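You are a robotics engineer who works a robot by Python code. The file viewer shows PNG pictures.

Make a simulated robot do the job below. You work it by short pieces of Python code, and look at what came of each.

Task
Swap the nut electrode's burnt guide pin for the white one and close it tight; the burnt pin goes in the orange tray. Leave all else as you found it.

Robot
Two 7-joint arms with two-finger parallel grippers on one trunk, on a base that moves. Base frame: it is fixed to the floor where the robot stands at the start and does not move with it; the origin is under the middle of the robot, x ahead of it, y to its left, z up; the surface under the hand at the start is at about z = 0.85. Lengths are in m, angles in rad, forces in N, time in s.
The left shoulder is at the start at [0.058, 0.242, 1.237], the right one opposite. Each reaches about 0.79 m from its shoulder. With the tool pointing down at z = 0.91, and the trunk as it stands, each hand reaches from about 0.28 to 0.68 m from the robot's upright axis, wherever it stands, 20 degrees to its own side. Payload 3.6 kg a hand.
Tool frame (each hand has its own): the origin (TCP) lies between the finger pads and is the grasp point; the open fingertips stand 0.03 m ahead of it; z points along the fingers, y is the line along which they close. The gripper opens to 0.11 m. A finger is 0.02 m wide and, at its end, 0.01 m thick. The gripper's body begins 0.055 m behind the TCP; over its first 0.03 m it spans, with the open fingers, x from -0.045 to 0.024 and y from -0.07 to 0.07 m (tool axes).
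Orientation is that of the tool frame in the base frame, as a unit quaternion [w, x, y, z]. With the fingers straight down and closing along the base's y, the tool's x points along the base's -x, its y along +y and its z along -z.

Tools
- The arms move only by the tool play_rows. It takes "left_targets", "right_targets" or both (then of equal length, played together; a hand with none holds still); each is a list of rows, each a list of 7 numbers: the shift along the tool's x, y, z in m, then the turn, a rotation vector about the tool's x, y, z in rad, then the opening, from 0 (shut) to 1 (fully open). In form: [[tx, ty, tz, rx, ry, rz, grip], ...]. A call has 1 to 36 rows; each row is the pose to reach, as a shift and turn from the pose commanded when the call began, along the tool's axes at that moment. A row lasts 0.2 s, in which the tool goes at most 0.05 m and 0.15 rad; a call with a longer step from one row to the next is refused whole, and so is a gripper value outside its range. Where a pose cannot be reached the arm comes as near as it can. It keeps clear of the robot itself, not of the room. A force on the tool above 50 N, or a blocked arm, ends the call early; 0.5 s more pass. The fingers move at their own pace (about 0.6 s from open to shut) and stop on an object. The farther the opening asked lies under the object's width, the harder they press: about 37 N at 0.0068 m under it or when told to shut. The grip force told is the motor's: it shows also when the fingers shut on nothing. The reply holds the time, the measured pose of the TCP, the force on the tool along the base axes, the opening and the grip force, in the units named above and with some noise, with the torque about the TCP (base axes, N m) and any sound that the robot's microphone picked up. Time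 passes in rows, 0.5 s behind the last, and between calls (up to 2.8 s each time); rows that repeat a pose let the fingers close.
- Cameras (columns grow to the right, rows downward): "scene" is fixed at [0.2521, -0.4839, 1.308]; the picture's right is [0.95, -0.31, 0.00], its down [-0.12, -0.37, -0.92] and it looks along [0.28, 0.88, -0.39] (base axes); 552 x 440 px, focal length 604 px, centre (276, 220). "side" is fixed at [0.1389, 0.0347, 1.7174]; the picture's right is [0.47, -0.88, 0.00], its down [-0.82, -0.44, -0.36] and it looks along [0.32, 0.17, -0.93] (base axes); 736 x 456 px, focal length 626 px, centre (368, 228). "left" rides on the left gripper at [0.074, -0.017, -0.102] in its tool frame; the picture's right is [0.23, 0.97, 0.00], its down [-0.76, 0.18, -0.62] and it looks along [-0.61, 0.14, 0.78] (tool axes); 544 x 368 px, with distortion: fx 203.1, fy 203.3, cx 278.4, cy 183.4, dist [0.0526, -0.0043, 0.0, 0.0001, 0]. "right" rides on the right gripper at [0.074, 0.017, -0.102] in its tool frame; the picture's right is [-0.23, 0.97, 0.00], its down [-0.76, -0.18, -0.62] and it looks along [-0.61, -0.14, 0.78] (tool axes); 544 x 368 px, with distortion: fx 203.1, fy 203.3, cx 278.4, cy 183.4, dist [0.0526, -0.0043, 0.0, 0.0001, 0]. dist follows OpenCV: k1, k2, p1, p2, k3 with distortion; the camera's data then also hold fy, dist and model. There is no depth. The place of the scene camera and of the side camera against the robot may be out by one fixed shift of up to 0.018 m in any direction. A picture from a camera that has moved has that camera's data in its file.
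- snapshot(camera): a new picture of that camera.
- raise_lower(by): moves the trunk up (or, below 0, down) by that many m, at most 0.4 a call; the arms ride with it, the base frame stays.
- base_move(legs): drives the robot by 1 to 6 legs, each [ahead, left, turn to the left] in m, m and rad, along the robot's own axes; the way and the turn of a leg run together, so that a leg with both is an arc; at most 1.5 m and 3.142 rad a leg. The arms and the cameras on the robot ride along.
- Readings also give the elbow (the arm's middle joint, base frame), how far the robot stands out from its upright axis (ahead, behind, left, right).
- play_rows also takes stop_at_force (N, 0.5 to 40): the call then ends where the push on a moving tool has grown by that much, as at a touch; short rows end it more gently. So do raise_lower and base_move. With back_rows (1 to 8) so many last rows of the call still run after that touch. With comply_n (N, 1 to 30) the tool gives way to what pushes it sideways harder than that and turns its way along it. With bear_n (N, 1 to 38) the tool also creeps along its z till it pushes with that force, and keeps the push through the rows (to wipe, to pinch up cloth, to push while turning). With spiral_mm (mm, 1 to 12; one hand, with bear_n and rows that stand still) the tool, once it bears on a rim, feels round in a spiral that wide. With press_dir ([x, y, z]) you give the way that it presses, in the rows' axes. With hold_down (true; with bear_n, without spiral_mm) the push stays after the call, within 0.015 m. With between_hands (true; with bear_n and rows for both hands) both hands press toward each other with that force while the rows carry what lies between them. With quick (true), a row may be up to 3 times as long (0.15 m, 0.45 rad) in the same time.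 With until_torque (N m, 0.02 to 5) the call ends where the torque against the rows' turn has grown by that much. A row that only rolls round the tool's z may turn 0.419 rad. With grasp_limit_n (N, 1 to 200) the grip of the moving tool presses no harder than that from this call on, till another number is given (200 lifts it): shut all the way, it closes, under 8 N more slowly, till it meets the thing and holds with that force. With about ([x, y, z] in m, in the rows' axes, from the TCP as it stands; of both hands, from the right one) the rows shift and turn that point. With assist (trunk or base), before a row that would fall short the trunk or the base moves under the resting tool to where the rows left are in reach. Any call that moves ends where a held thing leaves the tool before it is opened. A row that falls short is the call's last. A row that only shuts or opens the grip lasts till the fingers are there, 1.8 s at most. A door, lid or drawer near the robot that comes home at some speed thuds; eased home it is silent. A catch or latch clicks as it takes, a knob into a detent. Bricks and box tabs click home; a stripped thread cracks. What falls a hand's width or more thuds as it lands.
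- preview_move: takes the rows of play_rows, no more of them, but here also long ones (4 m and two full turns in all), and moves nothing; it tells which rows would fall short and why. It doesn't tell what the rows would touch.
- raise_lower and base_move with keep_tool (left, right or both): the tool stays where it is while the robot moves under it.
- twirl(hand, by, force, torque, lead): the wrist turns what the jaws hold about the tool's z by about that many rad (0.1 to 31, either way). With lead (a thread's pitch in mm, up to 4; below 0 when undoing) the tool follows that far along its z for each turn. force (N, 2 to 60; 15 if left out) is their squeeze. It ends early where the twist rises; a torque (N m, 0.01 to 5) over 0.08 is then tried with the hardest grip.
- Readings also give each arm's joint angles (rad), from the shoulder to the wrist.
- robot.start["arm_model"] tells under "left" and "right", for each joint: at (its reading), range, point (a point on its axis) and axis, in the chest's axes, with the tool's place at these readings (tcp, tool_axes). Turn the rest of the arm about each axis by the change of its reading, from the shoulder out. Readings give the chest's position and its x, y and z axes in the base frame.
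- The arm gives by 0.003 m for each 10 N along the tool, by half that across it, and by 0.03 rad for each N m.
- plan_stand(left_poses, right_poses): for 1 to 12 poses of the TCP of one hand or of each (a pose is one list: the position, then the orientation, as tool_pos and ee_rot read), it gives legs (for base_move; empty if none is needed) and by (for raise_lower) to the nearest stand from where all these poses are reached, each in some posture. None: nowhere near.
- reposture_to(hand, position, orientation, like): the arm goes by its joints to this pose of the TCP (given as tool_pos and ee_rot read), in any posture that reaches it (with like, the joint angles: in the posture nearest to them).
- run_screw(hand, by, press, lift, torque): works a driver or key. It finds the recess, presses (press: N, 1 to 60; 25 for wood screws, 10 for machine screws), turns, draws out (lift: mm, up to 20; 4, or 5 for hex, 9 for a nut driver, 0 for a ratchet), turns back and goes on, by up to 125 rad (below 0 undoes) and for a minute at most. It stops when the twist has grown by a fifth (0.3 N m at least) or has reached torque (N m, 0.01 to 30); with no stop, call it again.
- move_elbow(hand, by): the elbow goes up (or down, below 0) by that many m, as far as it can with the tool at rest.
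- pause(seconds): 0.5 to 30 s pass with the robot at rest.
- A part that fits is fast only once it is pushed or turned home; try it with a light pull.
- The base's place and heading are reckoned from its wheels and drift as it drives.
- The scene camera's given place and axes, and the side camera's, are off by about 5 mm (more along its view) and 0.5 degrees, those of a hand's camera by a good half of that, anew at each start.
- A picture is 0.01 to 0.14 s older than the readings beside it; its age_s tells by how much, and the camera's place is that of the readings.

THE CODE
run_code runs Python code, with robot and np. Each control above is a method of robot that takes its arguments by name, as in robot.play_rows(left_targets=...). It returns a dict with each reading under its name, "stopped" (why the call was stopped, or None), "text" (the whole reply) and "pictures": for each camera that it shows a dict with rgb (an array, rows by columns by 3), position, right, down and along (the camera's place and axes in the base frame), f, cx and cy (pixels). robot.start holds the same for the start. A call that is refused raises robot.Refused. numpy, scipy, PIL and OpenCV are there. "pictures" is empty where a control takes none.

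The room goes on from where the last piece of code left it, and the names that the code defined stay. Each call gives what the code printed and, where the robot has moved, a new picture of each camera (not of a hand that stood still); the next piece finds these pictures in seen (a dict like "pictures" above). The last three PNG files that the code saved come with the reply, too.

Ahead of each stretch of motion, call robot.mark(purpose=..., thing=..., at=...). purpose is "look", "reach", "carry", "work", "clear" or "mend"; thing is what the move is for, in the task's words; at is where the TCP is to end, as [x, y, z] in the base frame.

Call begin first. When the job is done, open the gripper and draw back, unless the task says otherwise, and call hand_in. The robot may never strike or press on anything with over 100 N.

Request:
begin()

```text
The code runs in /workdir/runs/start0.
t: 0.0
left_tool_pos: [0.3066, 0.335, 1.1643]
left_ee_rot: [0.0, 0.0, 1.0, 0.0]
left_contact_force: [-0.7, 0.5, 0.4]
left_torque: [0.0, 0.04, 0.0]
left_width: 0.11
left_grasp_force: 0.1
left_joint angles: [1.674, 1.396, -1.094, 2.33, 2.861, -2.456, 1.943]
left_elbow: [0.1372, 0.5456, 1.2496]
right_tool_pos: [0.2813, 0.0476, 1.0972]
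right_ee_rot: [0.0, 0.0, 1.0, -0.001]
right_contact_force: [0.5, 0.9, -0.2]
right_torque: [0.0, 0.03, -0.03]
right_width: 0.1101
right_grasp_force: 0.1
right_joint angles: [1.916, 0.054, -1.585, 2.021, -1.901, 1.766, -1.735]
right_elbow: [0.3604, -0.2305, 1.3105]
trunk travel left (down, up): [-0.352, 0.411]
robot x, y, heading: [0.0011, 0.0008, 0.005]
stands out: [0.432, 0.27, 0.613, 0.302]
chest position: [0.0388, -0.0002, 1.238]
chest axes: [[0.9945, 0.0, -0.1051], [0.0, 1.0, -0.0002], [0.1051, 0.0002, 0.9945]]
at 0 s; pictures: scene, right, left, side
```

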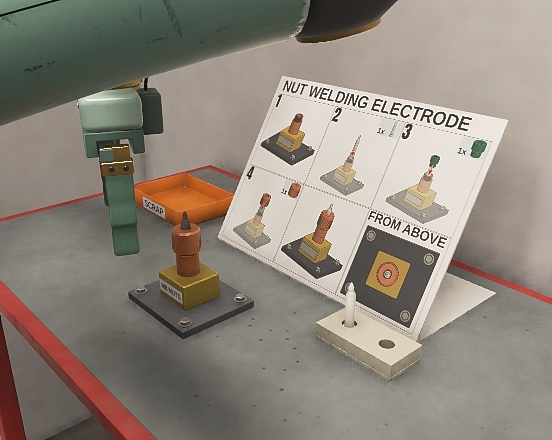

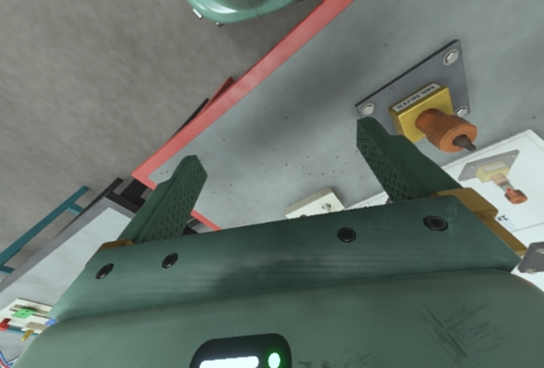

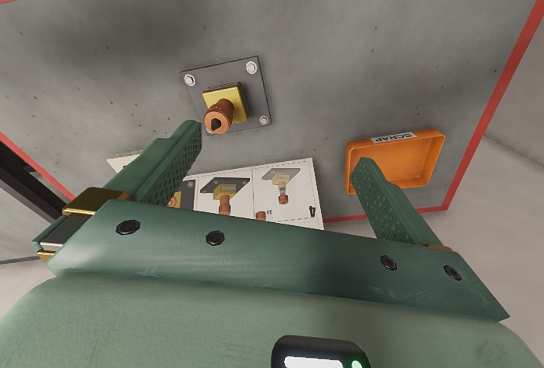

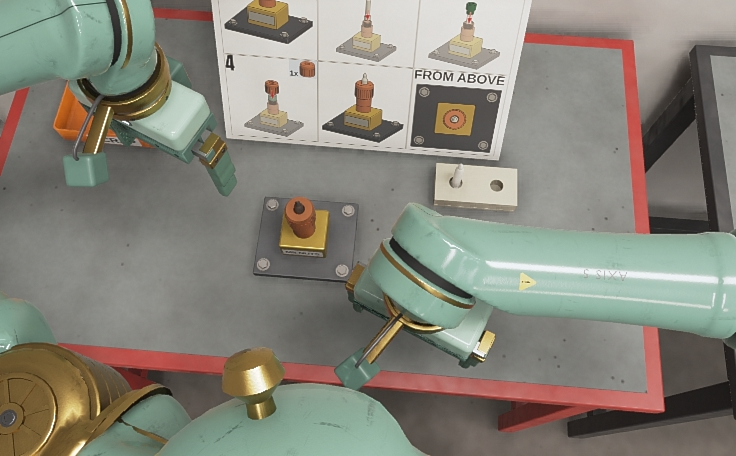

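```python
from PIL import Image
import cv2
print(robot.start.keys())
P=robot.start['pictures']
for k,v in P.items():
    print(k,{a:(b if a!='rgb' else b.shape) for a,b in v.items()})
def crop(p,box,s,name):
    im=Image.fromarray(np.asarray(p['rgb'] if isinstance(p,dict) else p).astype(np.uint8)).crop(box)
    im=im.resize((int(im.width*s),int(im.height*s)),Image.LANCZOS); im.save(name)
crop(P['scene'],(210,65,520,345),4,'a.png')
crop(P['side'],(205,0,545,170),4,'b.png')
crop(P['scene'],(110,190,270,350),6,'c.png')
print(robot.start['arm_model'])
```

```text
dict_keys(['stopped', 'text', 't', 'left_tool_pos', 'left_ee_rot', 'left_contact_force', 'left_torque', 'left_width', 'left_grasp_force', 'left_joint angles', 'left_elbow', 'right_tool_pos', 'right_ee_rot', 'right_contact_force', 'right_torque', 'right_width', 'right_grasp_force', 'right_joint angles', 'right_elbow', 'trunk travel left (down, up)', 'robot x, y, heading', 'stands out', 'chest position', 'chest axes', 'pictures', 'arm_model'])
scene {'position': array([ 0.2521, -0.4839,  1.308 ]), 'right': array([ 0.9516, -0.3073,  0.    ]), 'down': array([-0.1206, -0.3735, -0.9198]), 'along': array([ 0.2826,  0.8752, -0.3925]), 'f': 604.4, 'cx': 276.0, 'cy': 220.0, 'age_s': 0.111, 'rgb': (440, 552, 3)}
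right {'position': array([0.2068, 0.0655, 1.2003]), 'right': array([0.2264, 0.9741, 0.0012]), 'down': array([ 0.7617, -0.1778,  0.6231]), 'along': array([ 0.6072, -0.1402, -0.7821]), 'f': 203.1, 'cx': 278.4, 'cy': 183.4, 'fy': 203.3, 'dist': array([ 0.0526, -0.0043,  0.    ,  0.0001,  0.    ]), 'model': 'radial', 'age_s': 0.05, 'rgb': (368, 544, 3)}
left {'position': array([0.234 , 0.3171, 1.2664]), 'right': array([-0.2285,  0.9736,  0.0014]), 'down': array([0.7612, 0.1778, 0.6238]), 'along': array([ 0.6071,  0.1436, -0.7816]), 'f': 203.1, 'cx': 278.4, 'cy': 183.4, 'fy': 203.3, 'dist': array([ 0.0526, -0.0043,  0.    ,  0.0001,  0.    ]), 'model': 'radial', 'age_s': 0.04, 'rgb': (368, 544, 3)}
side {'position': array([0.1389, 0.0347, 1.7174]), 'right': array([ 0.4716, -0.8818,  0.    ]), 'down': array([-0.822 , -0.4396, -0.3621]), 'along': array([ 0.3193,  0.1708, -0.9321]), 'f': 626.4, 'cx': 368.0, 'cy': 228.0, 'age_s': 0.096, 'rgb': (456, 736, 3)}
{'left': {'at': [1.67307, 1.39696, -1.09467, 2.33001, 2.8599, -2.4562, 1.94325], 'range': [[-1.15192, 2.96706], [-0.40143, 2.56563], [-2.56563, 2.56563], [0.03491, 2.51327], [-2.86234, 2.86234], [-2.86234, 2.86234], [-3.00197, 3.00197]], 'point': [[0.0195, 0.1734, 0.0003], [0.0195, 0.2415, 0.0003], [0.0356, 0.3336, 0.0019], [0.0971, 0.5443, 0.0218], [0.1615, 0.4893, 0.0684], [0.2553, 0.3346, 0.1435], [0.2612, 0.3346, 0.0888]], 'axis': [[0.0, -1.0, -0.0002], [-0.1026, -0.0002, 0.9947], [-0.172, -0.9849, -0.0179], [0.5402, -0.0791, -0.8378], [-0.4792, 0.7895, -0.3834], [-0.8555, 0.3142, 0.4116], [-0.1062, 0.0001, 0.9943]], 'slides': [False, False, False, False, False, False, False], 'tcp': [0.2755, 0.3346, -0.0454], 'tool_axes': [[-0.9944, -0.0012, -0.1062], [-0.0012, 1.0, -0.0002], [0.1062, -0.0001, -0.9943]]}, 'right': {'at':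 [1.91707, 0.05376, -1.58424, 2.02074, -1.90031, 1.76697, -1.73451], 'range': [[-1.15192, 2.96706], [-0.40143, 2.56563], [-2.56563, 2.56563], [0.03491, 2.51327], [-2.86234, 2.86234], [-2.86234, 2.86234], [-3.00197, 3.00197]], 'point': [[0.0195, -0.1739, 0.0002], [0.0195, -0.242, 0.0002], [0.1074, -0.247, 0.0319], [0.3141, -0.2296, 0.1062], [0.3064, -0.1333, 0.1021], [0.2361, 0.0473, 0.0742], [0.2419, 0.0473, 0.0195]], 'axis': [[0.0, -1.0, -0.0002], [0.3398, 0.0002, -0.9405], [0.9391, -0.0537, 0.3393], [-0.3391, 0.0131, 0.9407], [-0.3589, 0.9225, -0.1423], [-0.797, 0.1416, -0.5872], [0.1051, 0.0003, -0.9945]], 'slides': [False, False, False, False, False, False, False], 'tcp': [0.2561, 0.0474, -0.1147], 'tool_axes': [[-0.9945, 0.0003, -0.1051], [0.0003, 1.0, 0.0003], [0.1051, 0.0003, -0.9945]]}}
at 0 s; pictures: a.png, b.png, c.png
```

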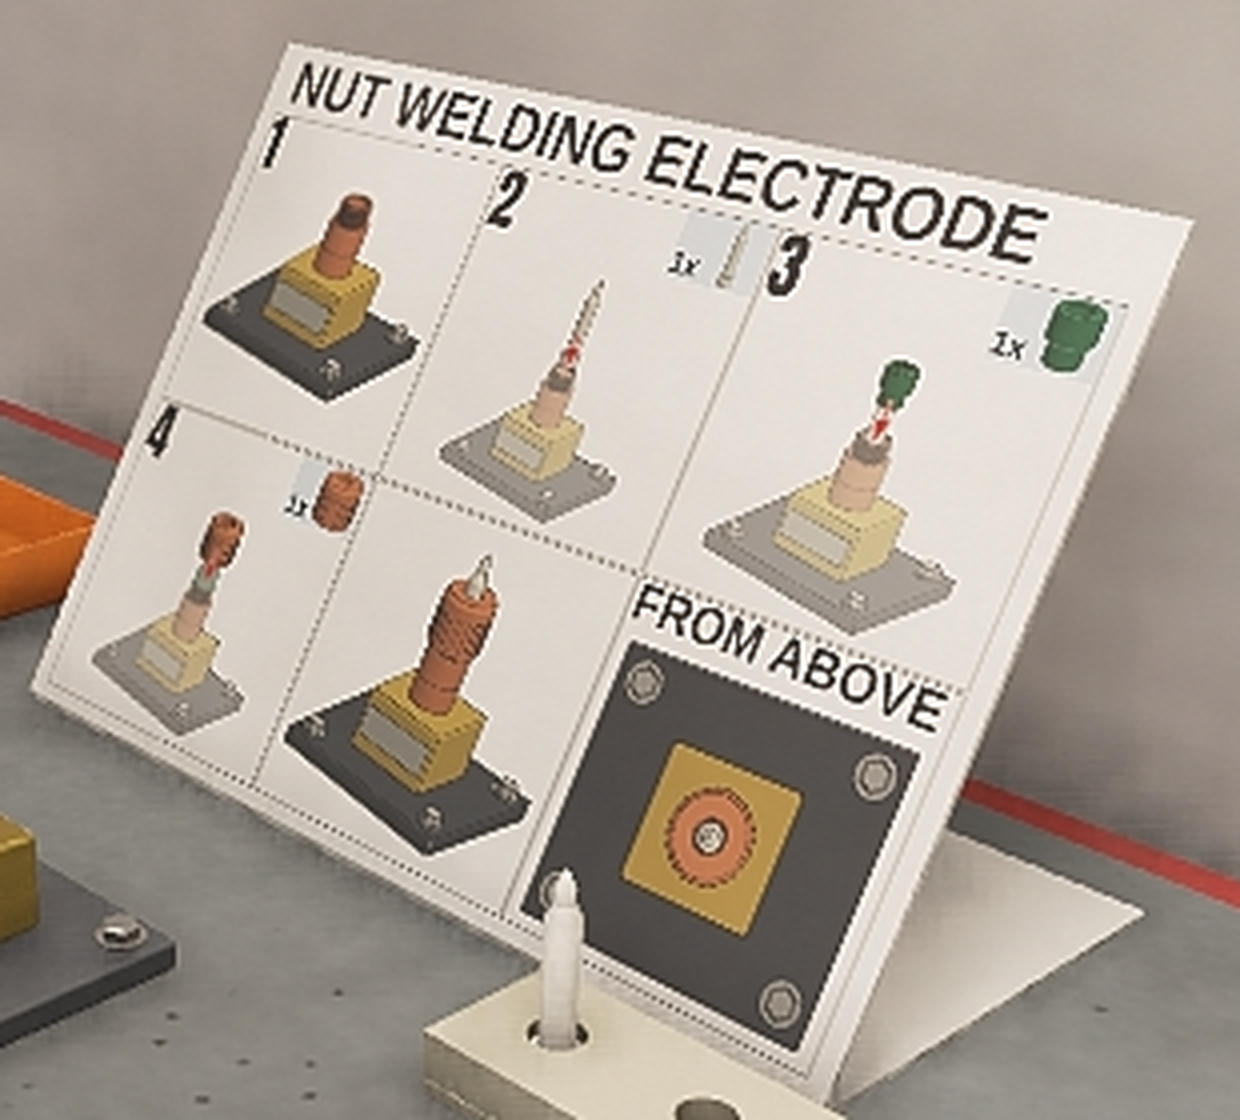

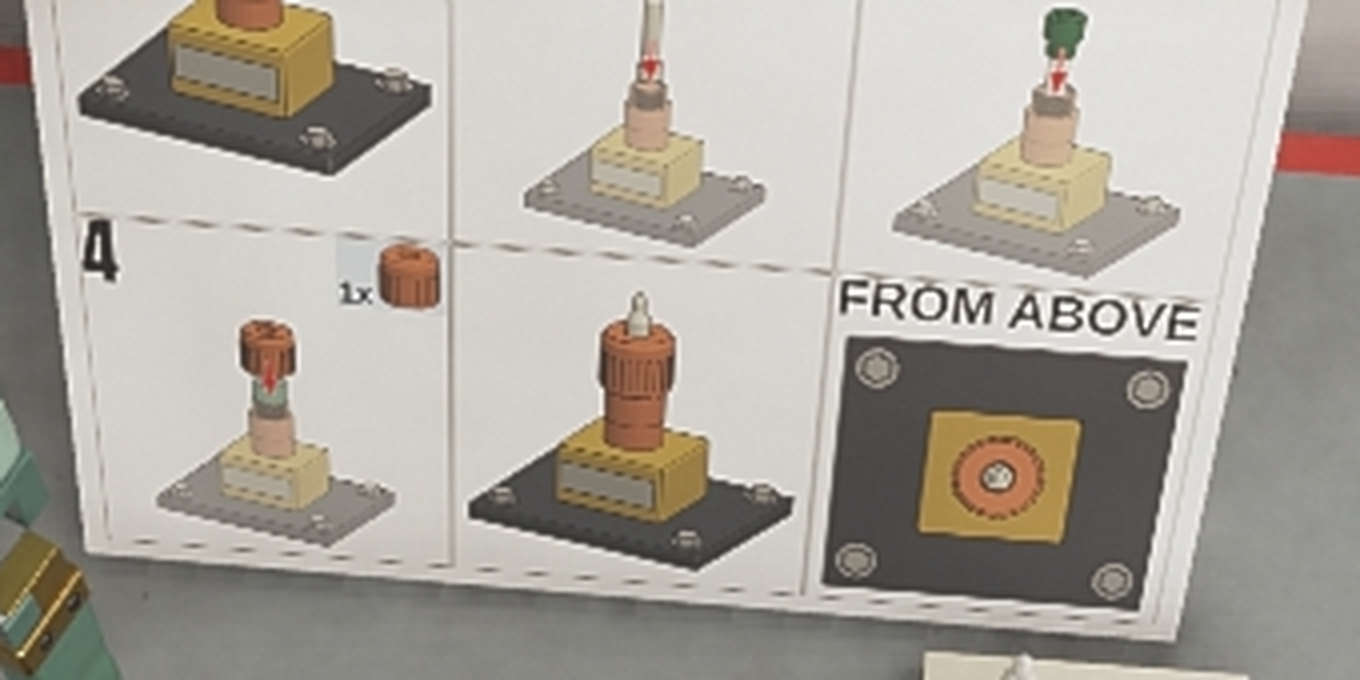

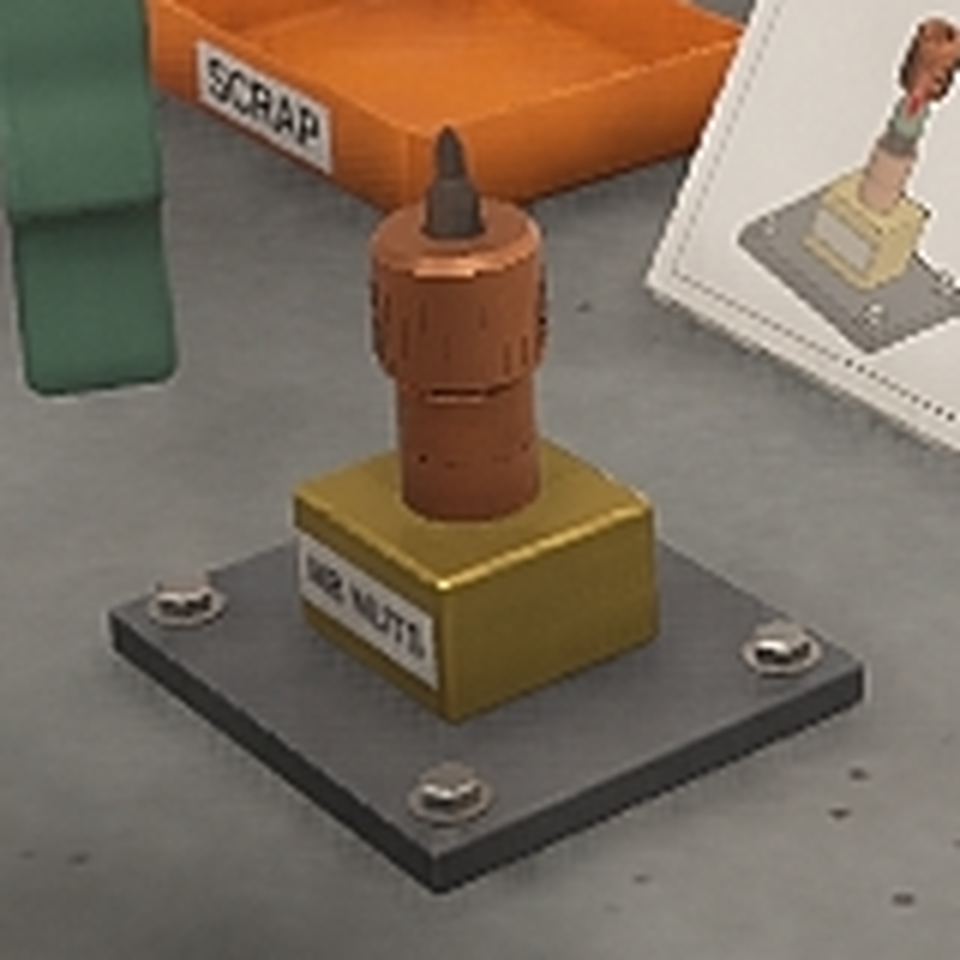

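```python
def avg(cam,n=8):
    ps=[]
    for i in range(n):
        r=robot.snapshot(camera=cam); ps.append(r['pictures'][cam])
    p=dict(ps[-1]); p['rgb']=np.mean([q['rgb'].astype(float) for q in ps],axis=0)
    for k in ('position','right','down','along'):
        p[k]=np.mean([q[k] for q in ps],axis=0)
    return p
A={c:avg(c,6) for c in ('scene','side','left','right')}
from PIL import ImageDraw
def crop(p,box,s,name,grid=10,pts=None,gamma=1.0):
    a=np.asarray(p['rgb'] if isinstance(p,dict) else p).astype(float)
    a=255*(a/255)**gamma
    im=Image.fromarray(a.clip(0,255).astype(np.uint8)).crop(box)
    im=im.resize((int(im.width*s),int(im.height*s)),Image.BICUBIC)
    d=ImageDraw.Draw(im)
    if grid:
        for x in range((box[0]//grid+1)*grid,box[2],grid):
            X=(x-box[0]+0.5)*s; d.line([(X,0),(X,8)],fill=(0,255,255)); d.text((X-8,9),str(x),fill=(0,255,255))
        for y in range((box[1]//grid+1)*grid,box[3],grid):
            Y=(y-box[1]+0.5)*s; d.line([(0,Y),(8,Y)],fill=(0,255,255)); d.text((10,Y-5),str(y),fill=(0,255,255))
    if pts is not None:
        for u,v in pts:
            X=(u-box[0]+0.5)*s;Y=(v-box[1]+0.5)*s
            d.ellipse([X-1.5,Y-1.5,X+1.5,Y+1.5],fill=(0,255,0))
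    im.save(name)
crop(A['side'],(245,185,365,290),9,'a.png')
crop(A['left'],(170,45,285,145),9,'b.png')
crop(A['right'],(345,30,490,165),7,'c.png')
print(robot.snapshot(camera='side')['text'])
```

```text
taken
at 0 s; pictures: a.png, b.png, c.png
```

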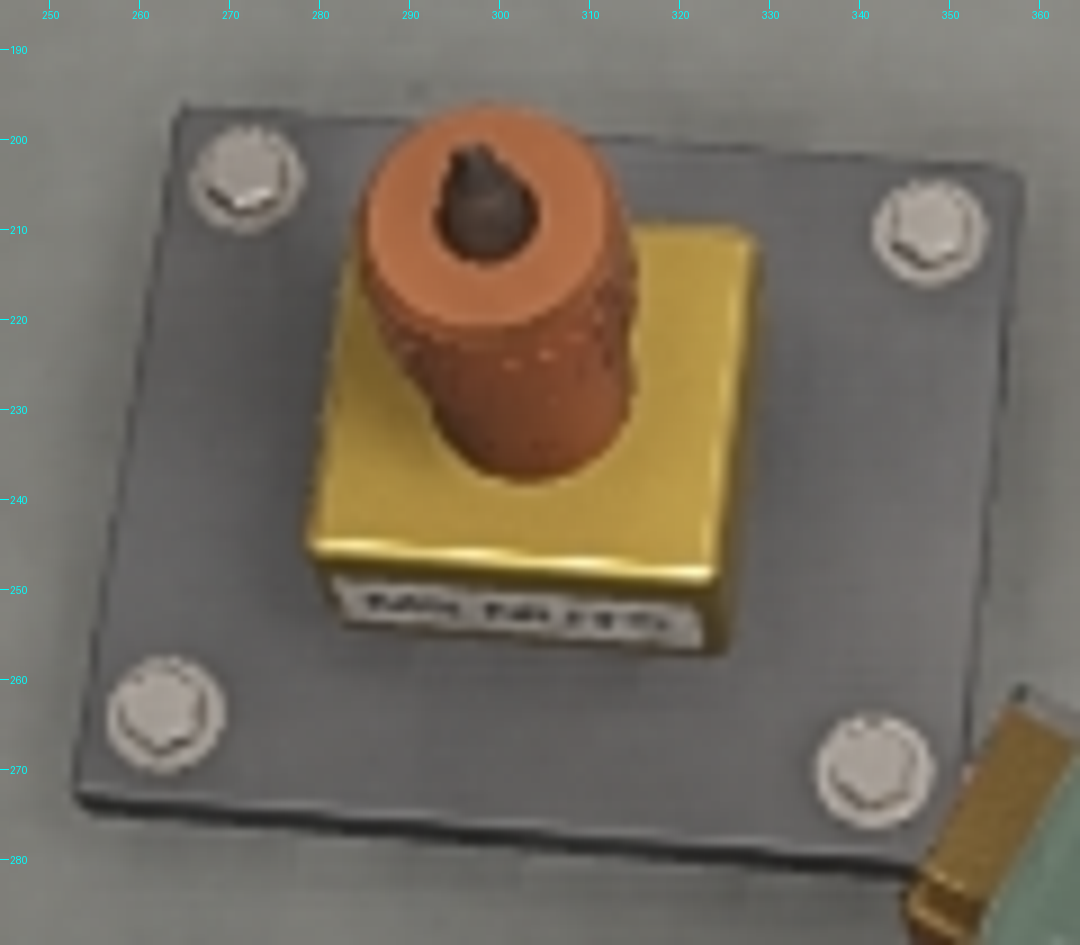

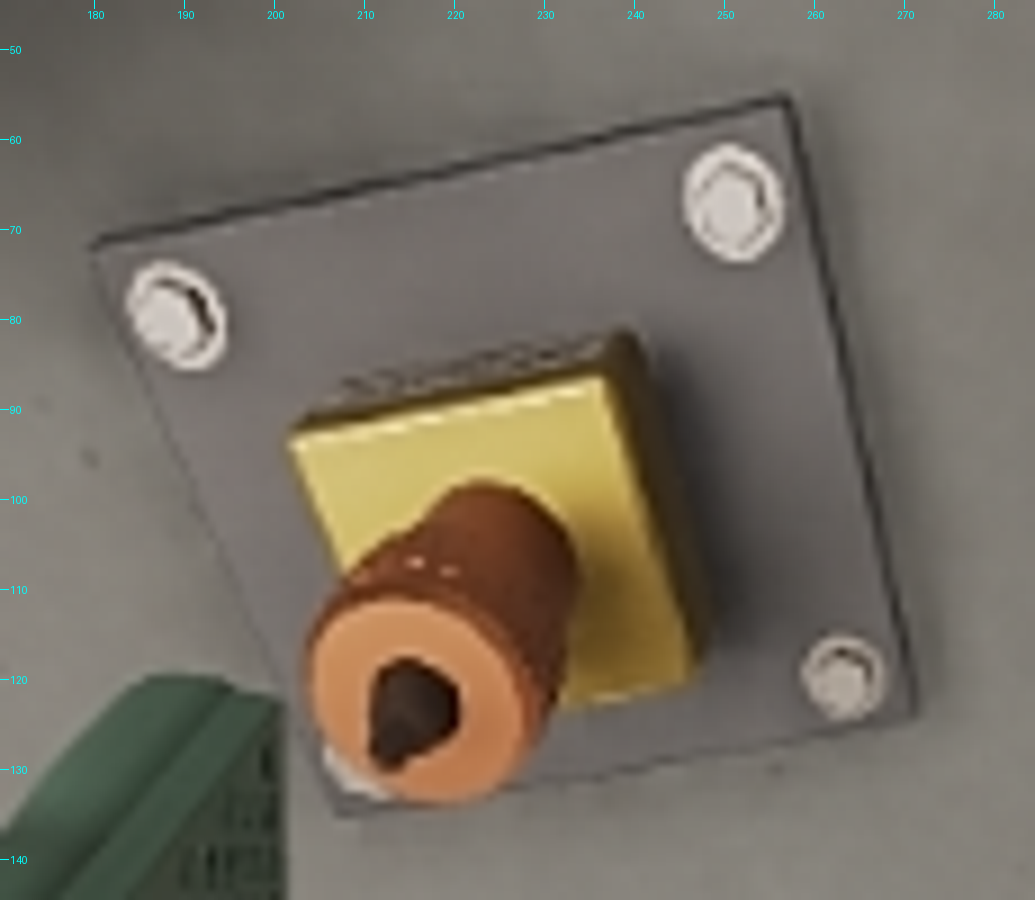

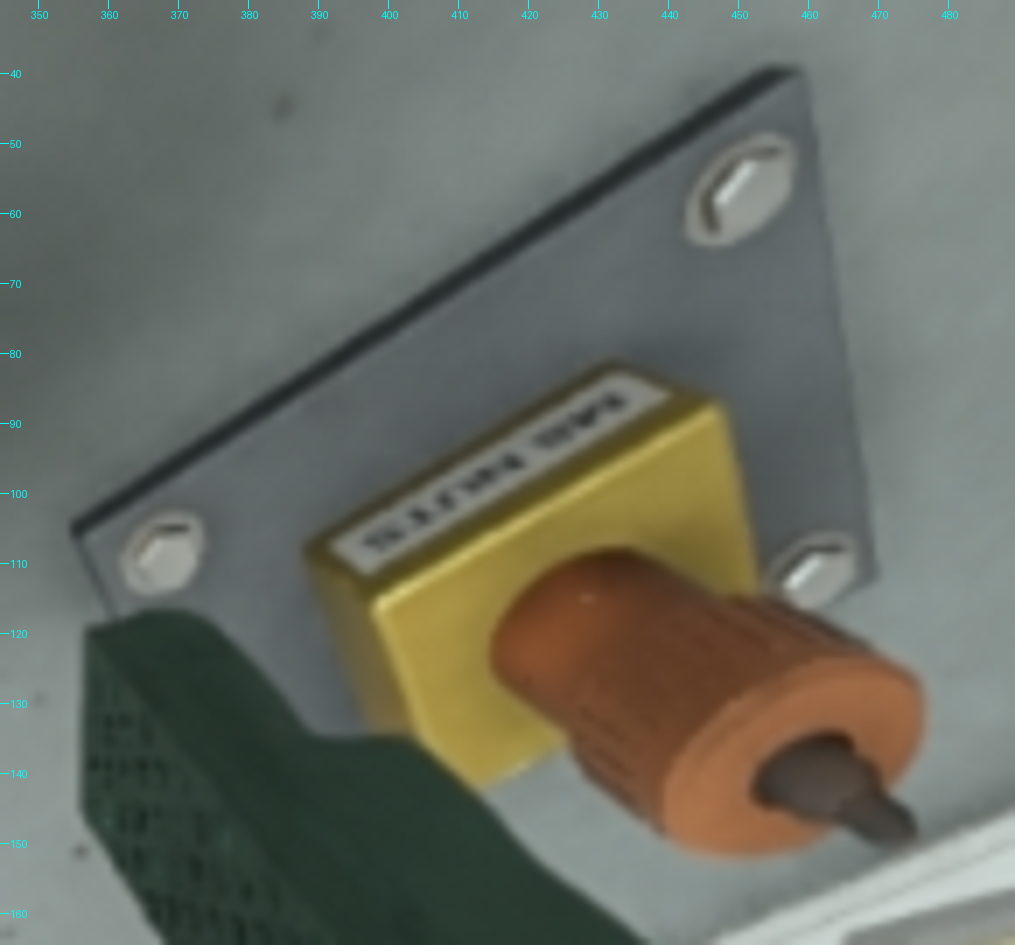

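```python
crop(A['scene'],(120,200,265,345),7,'a.png')
crop(A['scene'],(305,270,435,390),8,'b.png')
crop(A['side'],(425,150,530,220),10,'c.png')
```

```text
at 0 s; pictures: a.png, b.png, c.png
```

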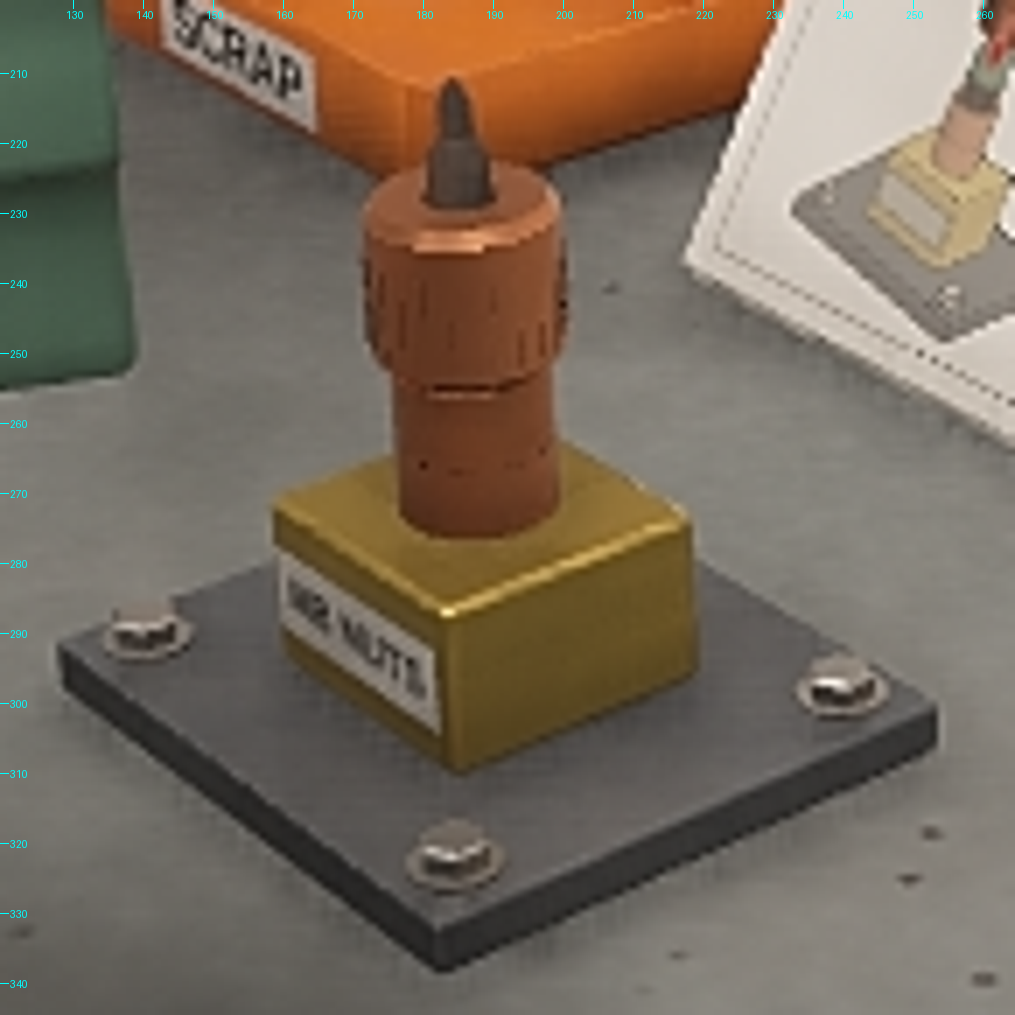

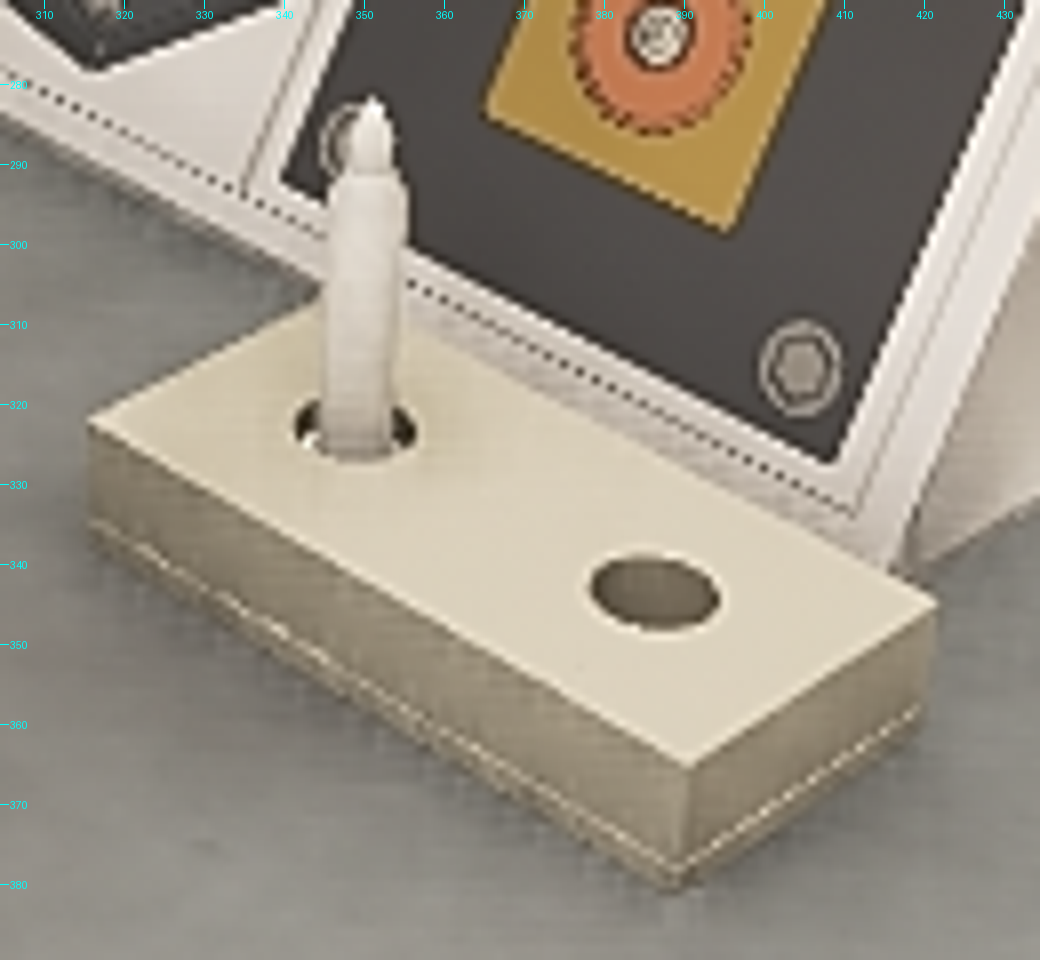

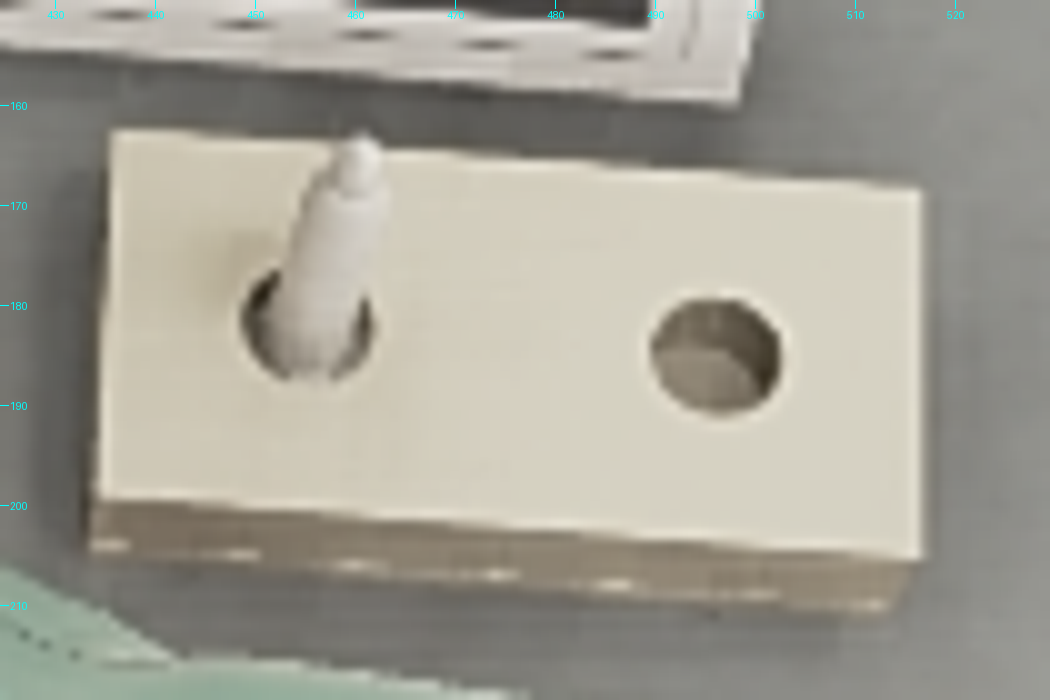

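```python
crop(A['left'],(90,110,460,240),4,'a.png')
crop(A['right'],(270,170,370,230),10,'b.png')
crop(A['scene'],(60,70,290,270),5,'c.png')
```

```text
at 0 s; pictures: a.png, b.png, c.png
```

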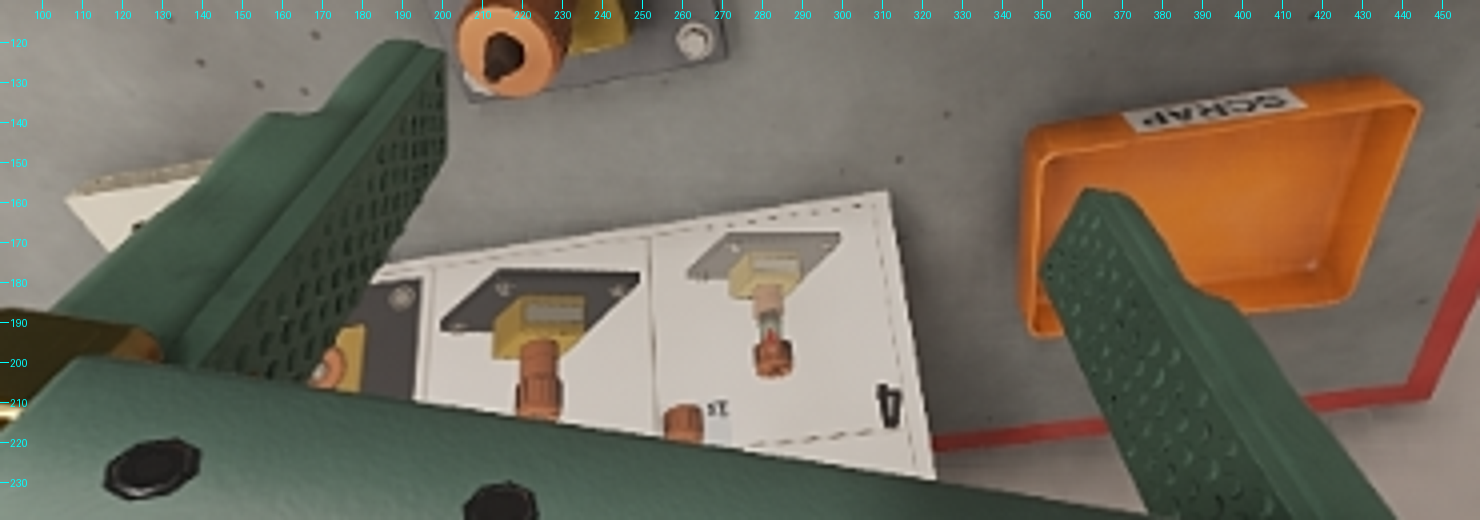

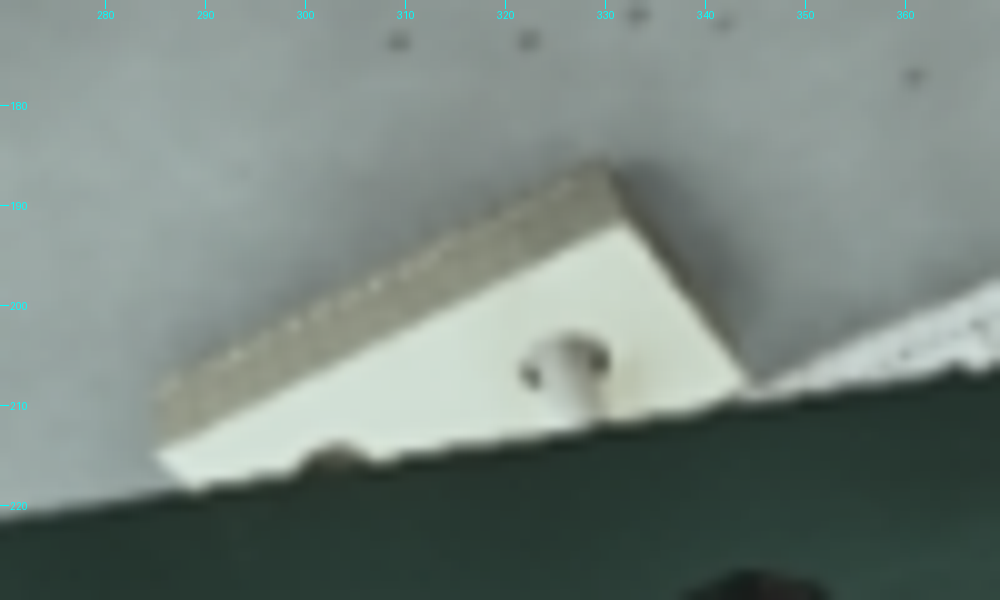

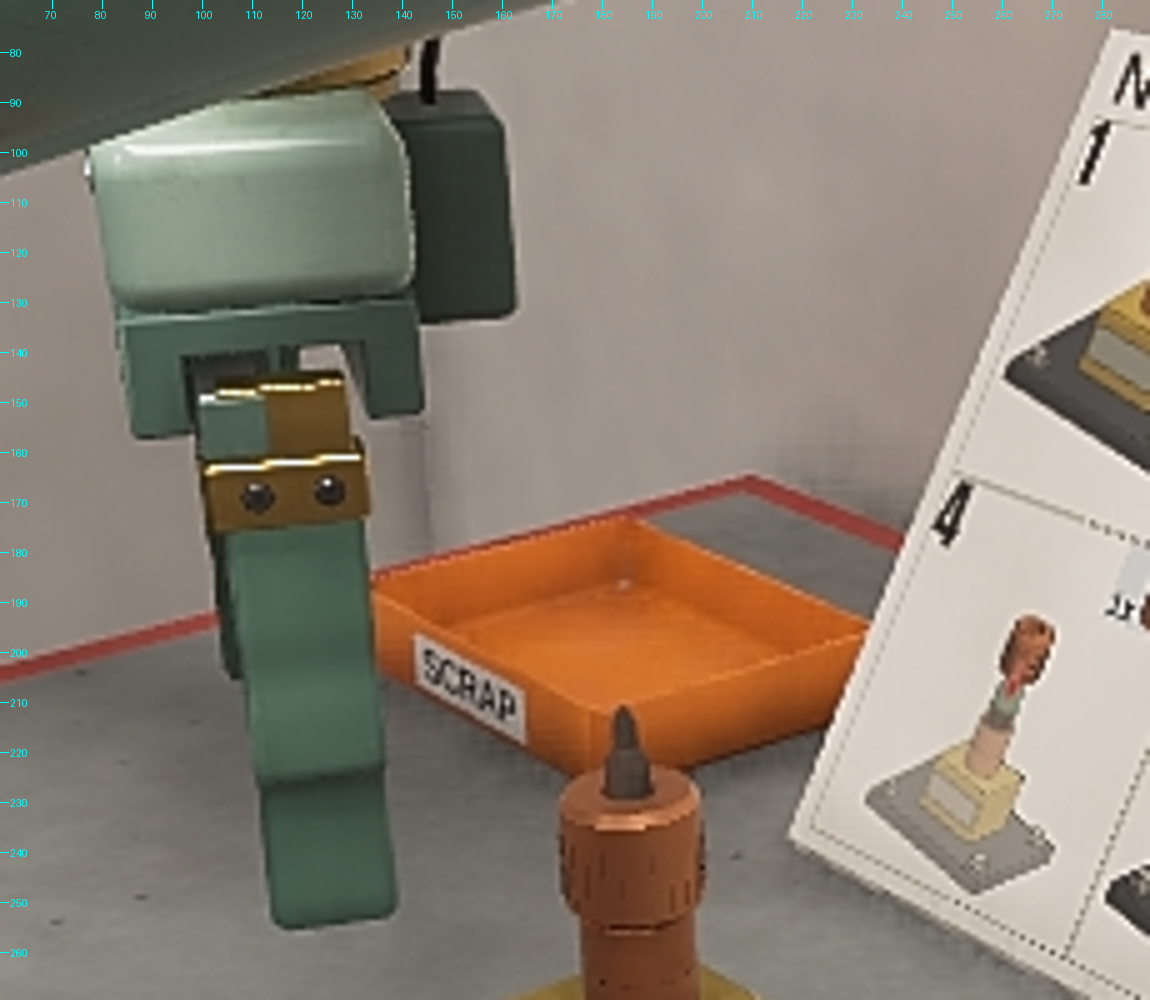

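```python
from scipy.spatial.transform import Rotation as Rot
from scipy.optimize import least_squares
np.set_printoptions(precision=4,suppress=True,linewidth=160)
def Q2R(q): return Rot.from_quat([q[1],q[2],q[3],q[0]]).as_matrix()
def R2Q(R):
    q=Rot.from_matrix(R).as_quat(); return [q[3],q[0],q[1],q[2]]
def camR(p):
    M=np.array([p['right'],p['down'],p['along']]).T
    u,s,vt=np.linalg.svd(M); return u@vt
def campose(p,c):
    R=camR(p); 
    return np.array(p['position'])+R@c[:3], R@Rot.from_rotvec(c[3:6]).as_matrix()
def proj(p,X,c=np.zeros(6)):
    t,R=campose(p,c)
    x=(np.atleast_2d(X)-t)@R
    a=x[:,:2]/x[:,2:]
    if 'dist' in p:
        k1,k2,p1,p2,k3=p['dist']; r2=(a**2).sum(1,keepdims=True)
        xx,yy=a[:,:1],a[:,1:]
        a=a*(1+k1*r2+k2*r2**2)+np.hstack([2*p1*xx*yy+p2*(r2+2*xx**2),p1*(r2+2*yy**2)+2*p2*xx*yy])
    uv=a*[p['f'],p.get('fy',p['f'])]+[p['cx'],p['cy']]
    return uv if np.ndim(X)>1 else uv[0]
def ray(p,uv,c=np.zeros(6)):
    t,R=campose(p,c)
    K=np.array([[p['f'],0,p['cx']],[0,p.get('fy',p['f']),p['cy']],[0,0,1]])
    a=cv2.undistortPoints(np.array([[uv]],float),K,np.array(p.get('dist',np.zeros(5)),float))[0,0]
    d=R@np.array([a[0],a[1],1]); return t,d/np.linalg.norm(d)
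def onz(p,uv,z,c=np.zeros(6)):
    t,d=ray(p,uv,c); return t+d*(z-t[2])/d[2]
def tri(rs):
    M=np.zeros((3,3));b=np.zeros(3)
    for t,d in rs:
        N=np.eye(3)-np.outer(d,d);M+=N;b+=N@t
    return np.linalg.solve(M,b)
V={k:(k,A[k]) for k in A}
OBS={
'bNL':dict(side=(262.8,263.8),scene=(140.3,290),left=(250.9,67),right=(450,56.4)),
'bNR':dict(side=(341.6,270.1),scene=(184.3,322.3),left=(189,79.5),right=(367.5,108.4)),
'bFL':dict(side=(271.9,204.4),left=(263.3,119.6),right=(460.3,111)),
'bFR':dict(side=(347.7,210.3),scene=(239.7,298)),
'cap':dict(side=(298.5,208.4),scene=(185.2,227.6),left=(215.6,122.4),right=(457.6,139)),
'tip':dict(scene=(184,211),side=(296.8,201.5),left=(212.5,129),right=(474,148.5)),
'pNL':dict(side=(252.8,272.3),scene=(127.5,291.3),left=(256.5,55.7),right=(459.3,40.2)),
'pNR':dict(scene=(182.3,332),left=(179.3,72.3),right=(354.7,106.7)),
'pFR':dict(side=(358.2,203.3),scene=(253.3,300.5),left=(206.5,135.3)),
'pFL':dict(side=(264.3,196.2),left=(271.3,123.7),right=(469.8,112)),
'kNL':dict(scene=(315.4,322),side=(434.4,199.3),right=(332,191.7)),
'kNR':dict(scene=(390.5,365),side=(516.8,205.2),right=(285,215),left=(105.5,159)),
'kFR':dict(scene=(421.6,345),side=(516.6,168.4)),
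'h1':dict(scene=(348.8,323.1),side=(455.2,181.9),right=(326,206.2)),
'h2':dict(scene=(386.3,343.5),side=(496.1,185.0)),
'wtip':dict(scene=(351,281.8),side=(460.8,163.5)),
'cardL':dict(scene=(217,236.8),side=(226.3,137.3),left=(311.2,157.2)),
'cardR':dict(scene=(416,341.5),side=(498.3,159.8)),
}
CAMS=['scene','side','left','right']
def BA(extra=None):
    names=list(OBS)
    X0=[tri([ray(V[v][1],uv) for v,uv in OBS[n].items()]) for n in names]
    def unpack(x):
        C={c:x[3+6*i:9+6*i] for i,c in enumerate(CAMS)}
        return x[:3],C,{n:x[27+3*i:30+3*i] for i,n in enumerate(names)}
    def res(x):
        s,C,X=unpack(x); r=[s/0.008]
        for c in CAMS:
            if c in('scene','side'):
                r+= [(C[c][:3]-camR(A[c]).T@s)/[0.004,0.004,0.007],C[c][3:]/0.007]
            else: r+=[C[c][:3]/[0.002,0.002,0.003],C[c][3:]/0.004]
        for n in names:
            for v,uv in OBS[n].items():
                r.append((proj(V[v][1],X[n],C[V[v][0]])-uv)/0.4)
        if extra: r+=extra(C,X)
        return np.concatenate(r)
    s=least_squares(res,np.concatenate([np.zeros(27)]+X0),loss='soft_l1',f_scale=2,x_scale=0.001)
    sh,C,X=unpack(s.x); cov=np.linalg.inv(s.jac.T@s.jac); sd=unpack(np.sqrt(np.diag(cov)))[2]
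    print('shift',sh,'cost',s.cost)
    for c in CAMS: print(c,C[c])
    for n in names: print(n,X[n],sd[n],{v:np.round(proj(V[v][1],X[n],C[V[v][0]])-uv,1).tolist() for v,uv in OBS[n].items()})
    return C,X
C,X=BA()
```

```text
shift [-0.0011 -0.0087 -0.0072] cost 14.371698116169192
scene [ 0.0033  0.0126 -0.0044  0.0007  0.0063  0.0029]
side [ 0.0069  0.0087  0.0008 -0.0015  0.0001 -0.0031]
left [-0.0006 -0.0012 -0.0019  0.0013 -0.0038  0.0002]
right [ 0.0018  0.0011  0.0005  0.0002  0.002  -0.0006]
bNL [0.3052 0.2844 0.8679] [0.0022 0.0021 0.0042] {'side': [0.0, -0.0], 'scene': [-0.1, -0.0], 'left': [0.1, -0.1], 'right': [-0.0, 0.2]}
bNR [0.3499 0.1816 0.8676] [0.0024 0.0019 0.004 ] {'side': [0.1, 0.1], 'scene': [0.0, -0.1], 'left': [0.2, -0.1], 'right': [-0.0, 0.1]}
bFL [0.3891 0.3209 0.8688] [0.0027 0.0023 0.0045] {'side': [-0.2, -0.0], 'left': [-0.0, -0.2], 'right': [-0.1, 0.2]}
bFR [0.4343 0.2185 0.8676] [0.0029 0.0021 0.0042] {'side': [0.1, -0.1], 'scene': [-0.1, 0.0]}
cap [0.3701 0.2514 0.9701] [0.0024 0.0019 0.0033] {'side': [0.4, 0.3], 'scene': [0.0, 0.1], 'left': [0.3, -0.1], 'right': [0.3, 0.2]}
tip [0.3698 0.252  0.9939] [0.0024 0.0018 0.0031] {'scene': [-0.1, 0.1], 'side': [-0.4, -0.3], 'left': [-0.2, -0.1], 'right': [-0.1, 0.1]}
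pNL [0.2882 0.291  0.8658] [0.0022 0.0021 0.0042] {'side': [-0.1, -0.0], 'scene': [0.2, -0.3], 'left': [-0.0, 0.3], 'right': [-0.4, -0.7]}
pNR [0.3439 0.164  0.8644] [0.0023 0.002  0.004 ] {'scene': [-0.0, 0.3], 'left': [-0.4, 0.0], 'right': [0.8, 0.1]}
pFR [0.452  0.2107 0.865 ] [0.003  0.002  0.0042] {'side': [0.1, 0.2], 'scene': [0.1, -0.1], 'left': [0.1, -0.0]}
pFL [0.3963 0.3387 0.8645] [0.0028 0.0025 0.0046] {'side': [0.1, 0.1], 'left': [0.0, 0.3], 'right': [0.0, -0.1]}
kNL [0.5058 0.1137 0.8778] [0.0033 0.0022 0.0041] {'scene': [-0.1, 0.0], 'side': [-0.1, -0.2], 'right': [-0.3, -0.0]}
kNR [0.554  0.0041 0.8776] [0.0037 0.0026 0.0041] {'scene': [0.1, 0.0], 'side': [-0.1, 0.1], 'right': [0.1, 0.1], 'left': [-0.1, 0.1]}
kFR [0.6086 0.028  0.8772] [0.0042 0.0026 0.0042] {'scene': [0.2, -0.1], 'side': [-0.1, 0.2]}
h1 [0.5455 0.0987 0.8775] [0.0036 0.0022 0.0041] {'scene': [0.1, -0.1], 'side': [0.1, 0.0], 'right': [0.0, -0.3]}
h2 [0.5695 0.0437 0.8774] [0.0038 0.0025 0.0041] {'scene': [0.0, -0.0], 'side': [-0.0, 0.0]}
wtip [0.5454 0.0988 0.9368] [0.0035 0.0022 0.0036] {'scene': [0.0, -0.0], 'side': [-0.0, 0.0]}
cardL [0.4548 0.445  0.86  ] [0.0034 0.0035 0.005 ] {'scene': [0.1, -0.0], 'side': [-0.1, -0.0], 'left': [-0.1, -0.1]}
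cardR [0.6199 0.0584 0.8596] [0.0043 0.0025 0.0044] {'scene': [-0.3, 0.2], 'side': [0.2, -0.3]}
at 0 s; pictures: none, as the robot has not moved
```

```python
def onaxis(p,uv,xy,c):
    t,d=ray(p,uv,c); s=np.dot(np.array(xy)-t[:2],d[:2])/np.dot(d[:2],d[:2]); q=t+s*d
    n=np.array([d[1],-d[0]]);n/=np.linalg.norm(n)
    return np.dot(q[:2]-xy,n),q[2]
def oncyl(p,uv,xy,r,c):
    t,d=ray(p,uv,c); o=t[:2]-xy; a=d[:2]@d[:2]; b=o@d[:2]; s=(-b-np.sqrt(b*b-a*(o@o-r*r)))/a
    return t+s*d
E=X['cap'][:2]; S=A['scene'];cs=C['scene']
for n,uv in dict(capL=(171.2,231),capR=(199.6,229.5),ribL=(171.3,240),ribR=(200.7,240),bodyL=(175.7,260),bodyR=(198.7,260),pinL=(180.3,225),pinR=(189.5,225),shoulder=(184.5,219.5)).items(): print(n,onaxis(S,uv,E,cs))
print('cap bottom',oncyl(S,(186,254.8),E,0.019,cs),'body bottom',oncyl(S,(188,276.6),E,0.016,cs))
W=X['h1'][:2]
for n,uv in dict(L=(345,308),R=(354.8,308),sh=(350.5,291.5),hL=(341.1,323.1),hR=(356.6,323.4)).items(): print(n,onaxis(S,uv,W,cs))
print('table',onaxis(S,(182.8,338.6),X['pNR'][:2],cs),onaxis(S,(389,381.5),X['kNR'][:2],cs))
# card plane
e=X['cardL']-X['cardR'];e/=np.linalg.norm(e)
for n,uv,b in(('TL',(282,75.5),X['cardL']),('TR',(508,119.5),X['cardR'])):
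    t,d=ray(S,uv,cs); print(n,t+d*((b-t)@e)/(d@e))
trNR=tri([ray(S,(180,212),cs),ray(A['left'],(349,149.5),C['left'])]);print(trNR)
print(tri([ray(S,(185,172.5),cs),ray(A['left'],(428,184),C['left'])]))
TR=[onz(A['left'],uv,trNR[2],C['left']) for uv in((349,149.5),(445,134),(428,184),(347,194))];print(TR,np.mean(TR,0))
for uv in((60,345),(645,392),(620,50),(160,20)): print(onz(A['side'],uv,0.856,C['side']))
```

```text
capL (np.float64(-0.018883115925858538), np.float64(0.9667164606726935))
capR (np.float64(0.019010191994412888), np.float64(0.9661865196550945))
ribL (np.float64(-0.019641726049257555), np.float64(0.9534732154389339))
ribR (np.float64(0.019723647333166106), np.float64(0.9504994065510479))
bodyL (np.float64(-0.015735813880945894), np.float64(0.9228485880588011))
bodyR (np.float64(0.015508896762653924), np.float64(0.9202751760791479))
pinL (np.float64(-0.00630532954866717), np.float64(0.9744306552731337))
pinR (np.float64(0.00588503976791821), np.float64(0.9735648803106969))
shoulder (np.float64(-0.00027703801693592734), np.float64(0.9820063008655658))
cap bottom [0.3658 0.2329 0.9387] body bottom [0.3671 0.2357 0.9041]
L (np.float64(-0.005825209696051419), np.float64(0.8990761321183658))
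R (np.float64(0.006344486997780816), np.float64(0.9001159745416631))
sh (np.float64(-0.00011572465604346996), np.float64(0.9232195511339572))
hL (np.float64(-0.009757624706831489), np.float64(0.8765572900311196))
hR (np.float64(0.009735140912591879), np.float64(0.877860333840194))
table (np.float64(9.047619978375958e-05), np.float64(0.8549212007572254)) (np.float64(-8.586484775064241e-05), np.float64(0.8546312800446814))
TL [0.593  0.5037 1.1195]
TR [0.7568 0.1166 1.1193]
[0.4032 0.5061 0.8896]
[0.4505 0.7242 0.8879]
[array([0.4038, 0.5062, 0.8896]), array([0.333 , 0.6695, 0.8896]), array([0.4479, 0.7215, 0.8896]), array([0.5191, 0.5554, 0.8896])] [0.4259 0.6131 0.8896]
[0.0767 0.4708 0.856 ]
[ 0.3966 -0.2551  0.856 ]
[ 0.9023 -0.0355  0.856 ]
[0.5921 0.6674 0.856 ]
at 0 s; pictures: none, as the robot has not moved
```

```python
from scipy.spatial.transform import Slerp
RD=np.diag([-1.,1,-1])
def Ryaw(a): return Rot.from_euler('z',a).as_matrix()@RD
last=robot.start
def pose(h,r=None):
    r=r or last; return np.array(r[h+'_tool_pos']),Q2R(r[h+'_ee_rot'])
def row(p0,R0,p,R,g): return list(R0.T@(np.array(p)-p0))+list(Rot.from_matrix(R0.T@R).as_rotvec())+[g]
def prev(h,L):
    p0,R0=pose(h)
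    r=robot.preview_move(**{h+'_targets':[row(p0,R0,p,Ryaw(a),1) for p,a in L]}); return r['text']
for a in (-1.2,-0.6,0,0.6,1.2):
    print('L',a,prev('left',[((0.37,0.2514,1.06),a),((0.37,0.2514,0.97),a)]))
print('L tray',prev('left',[((0.37,0.2514,1.06),0),((0.426,0.613,1.06),0.4),((0.426,0.613,0.94),0.4)]))
print('L white',prev('left',[((0.426,0.613,1.06),0.4),((0.42,0.3,1.08),0),((0.545,0.099,1.06),0),((0.545,0.099,0.93),0)]))
for a in (0,0.8,1.5):
    print('R',a,prev('right',[((0.37,0.2514,1.06),a),((0.37,0.2514,0.97),a)]))
print(robot.plan_stand(right_poses=[[0.37,0.2514,z]+R2Q(Ryaw(0.8)) for z in (0.96,1.07)])['text'])
```

```text
L -1.2 every row is in reach
L -0.6 every row is in reach
L 0 every row is in reach
L 0.6 every row is in reach
L 1.2 every row is in reach
L tray every row is in reach
L white every row is in reach
R 0 right hand would fall short: row 1, 2 (row 1: joint 2 at its end (1 is at the shoulder); short by 0.057 m and 0.017 rad; no clear posture reaches the last pose from here; it does with the base 0.071 m ahead and 0.071 to the left; it does with the tool turned by [0.524, 0.0, 0.0] rad about the base axes; with assist the robot looks for a place from which the rows are in reach)
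R 0.8 right hand would fall short: row 1, 2 (row 1: joint 2 at its end (1 is at the shoulder); short by 0.058 m and 0.227 rad; no clear posture reaches the last pose from here; it does with the base 0.071 m ahead and 0.071 to the left; it does with the tool turned by [0.524, 0.0, 0.0] rad about the base axes; with assist the robot looks for a place from which the rows are in reach)
R 1.5 right hand would fall short: row 1, 2 (row 1: joint 2, 7 at its end (1 is at the shoulder); short by 0.073 m and 0.506 rad; no clear posture reaches the last pose from here; it does with the base 0.071 m ahead and 0.071 to the left; it does with the tool turned by [0.524, -0.035, 0.0] rad about the base axes; with assist the robot looks for a place from which the rows are in reach)
legs: [[0.0, 0.15, 0.0]]
by: 0.0
at 0 s; pictures: scene, side
```

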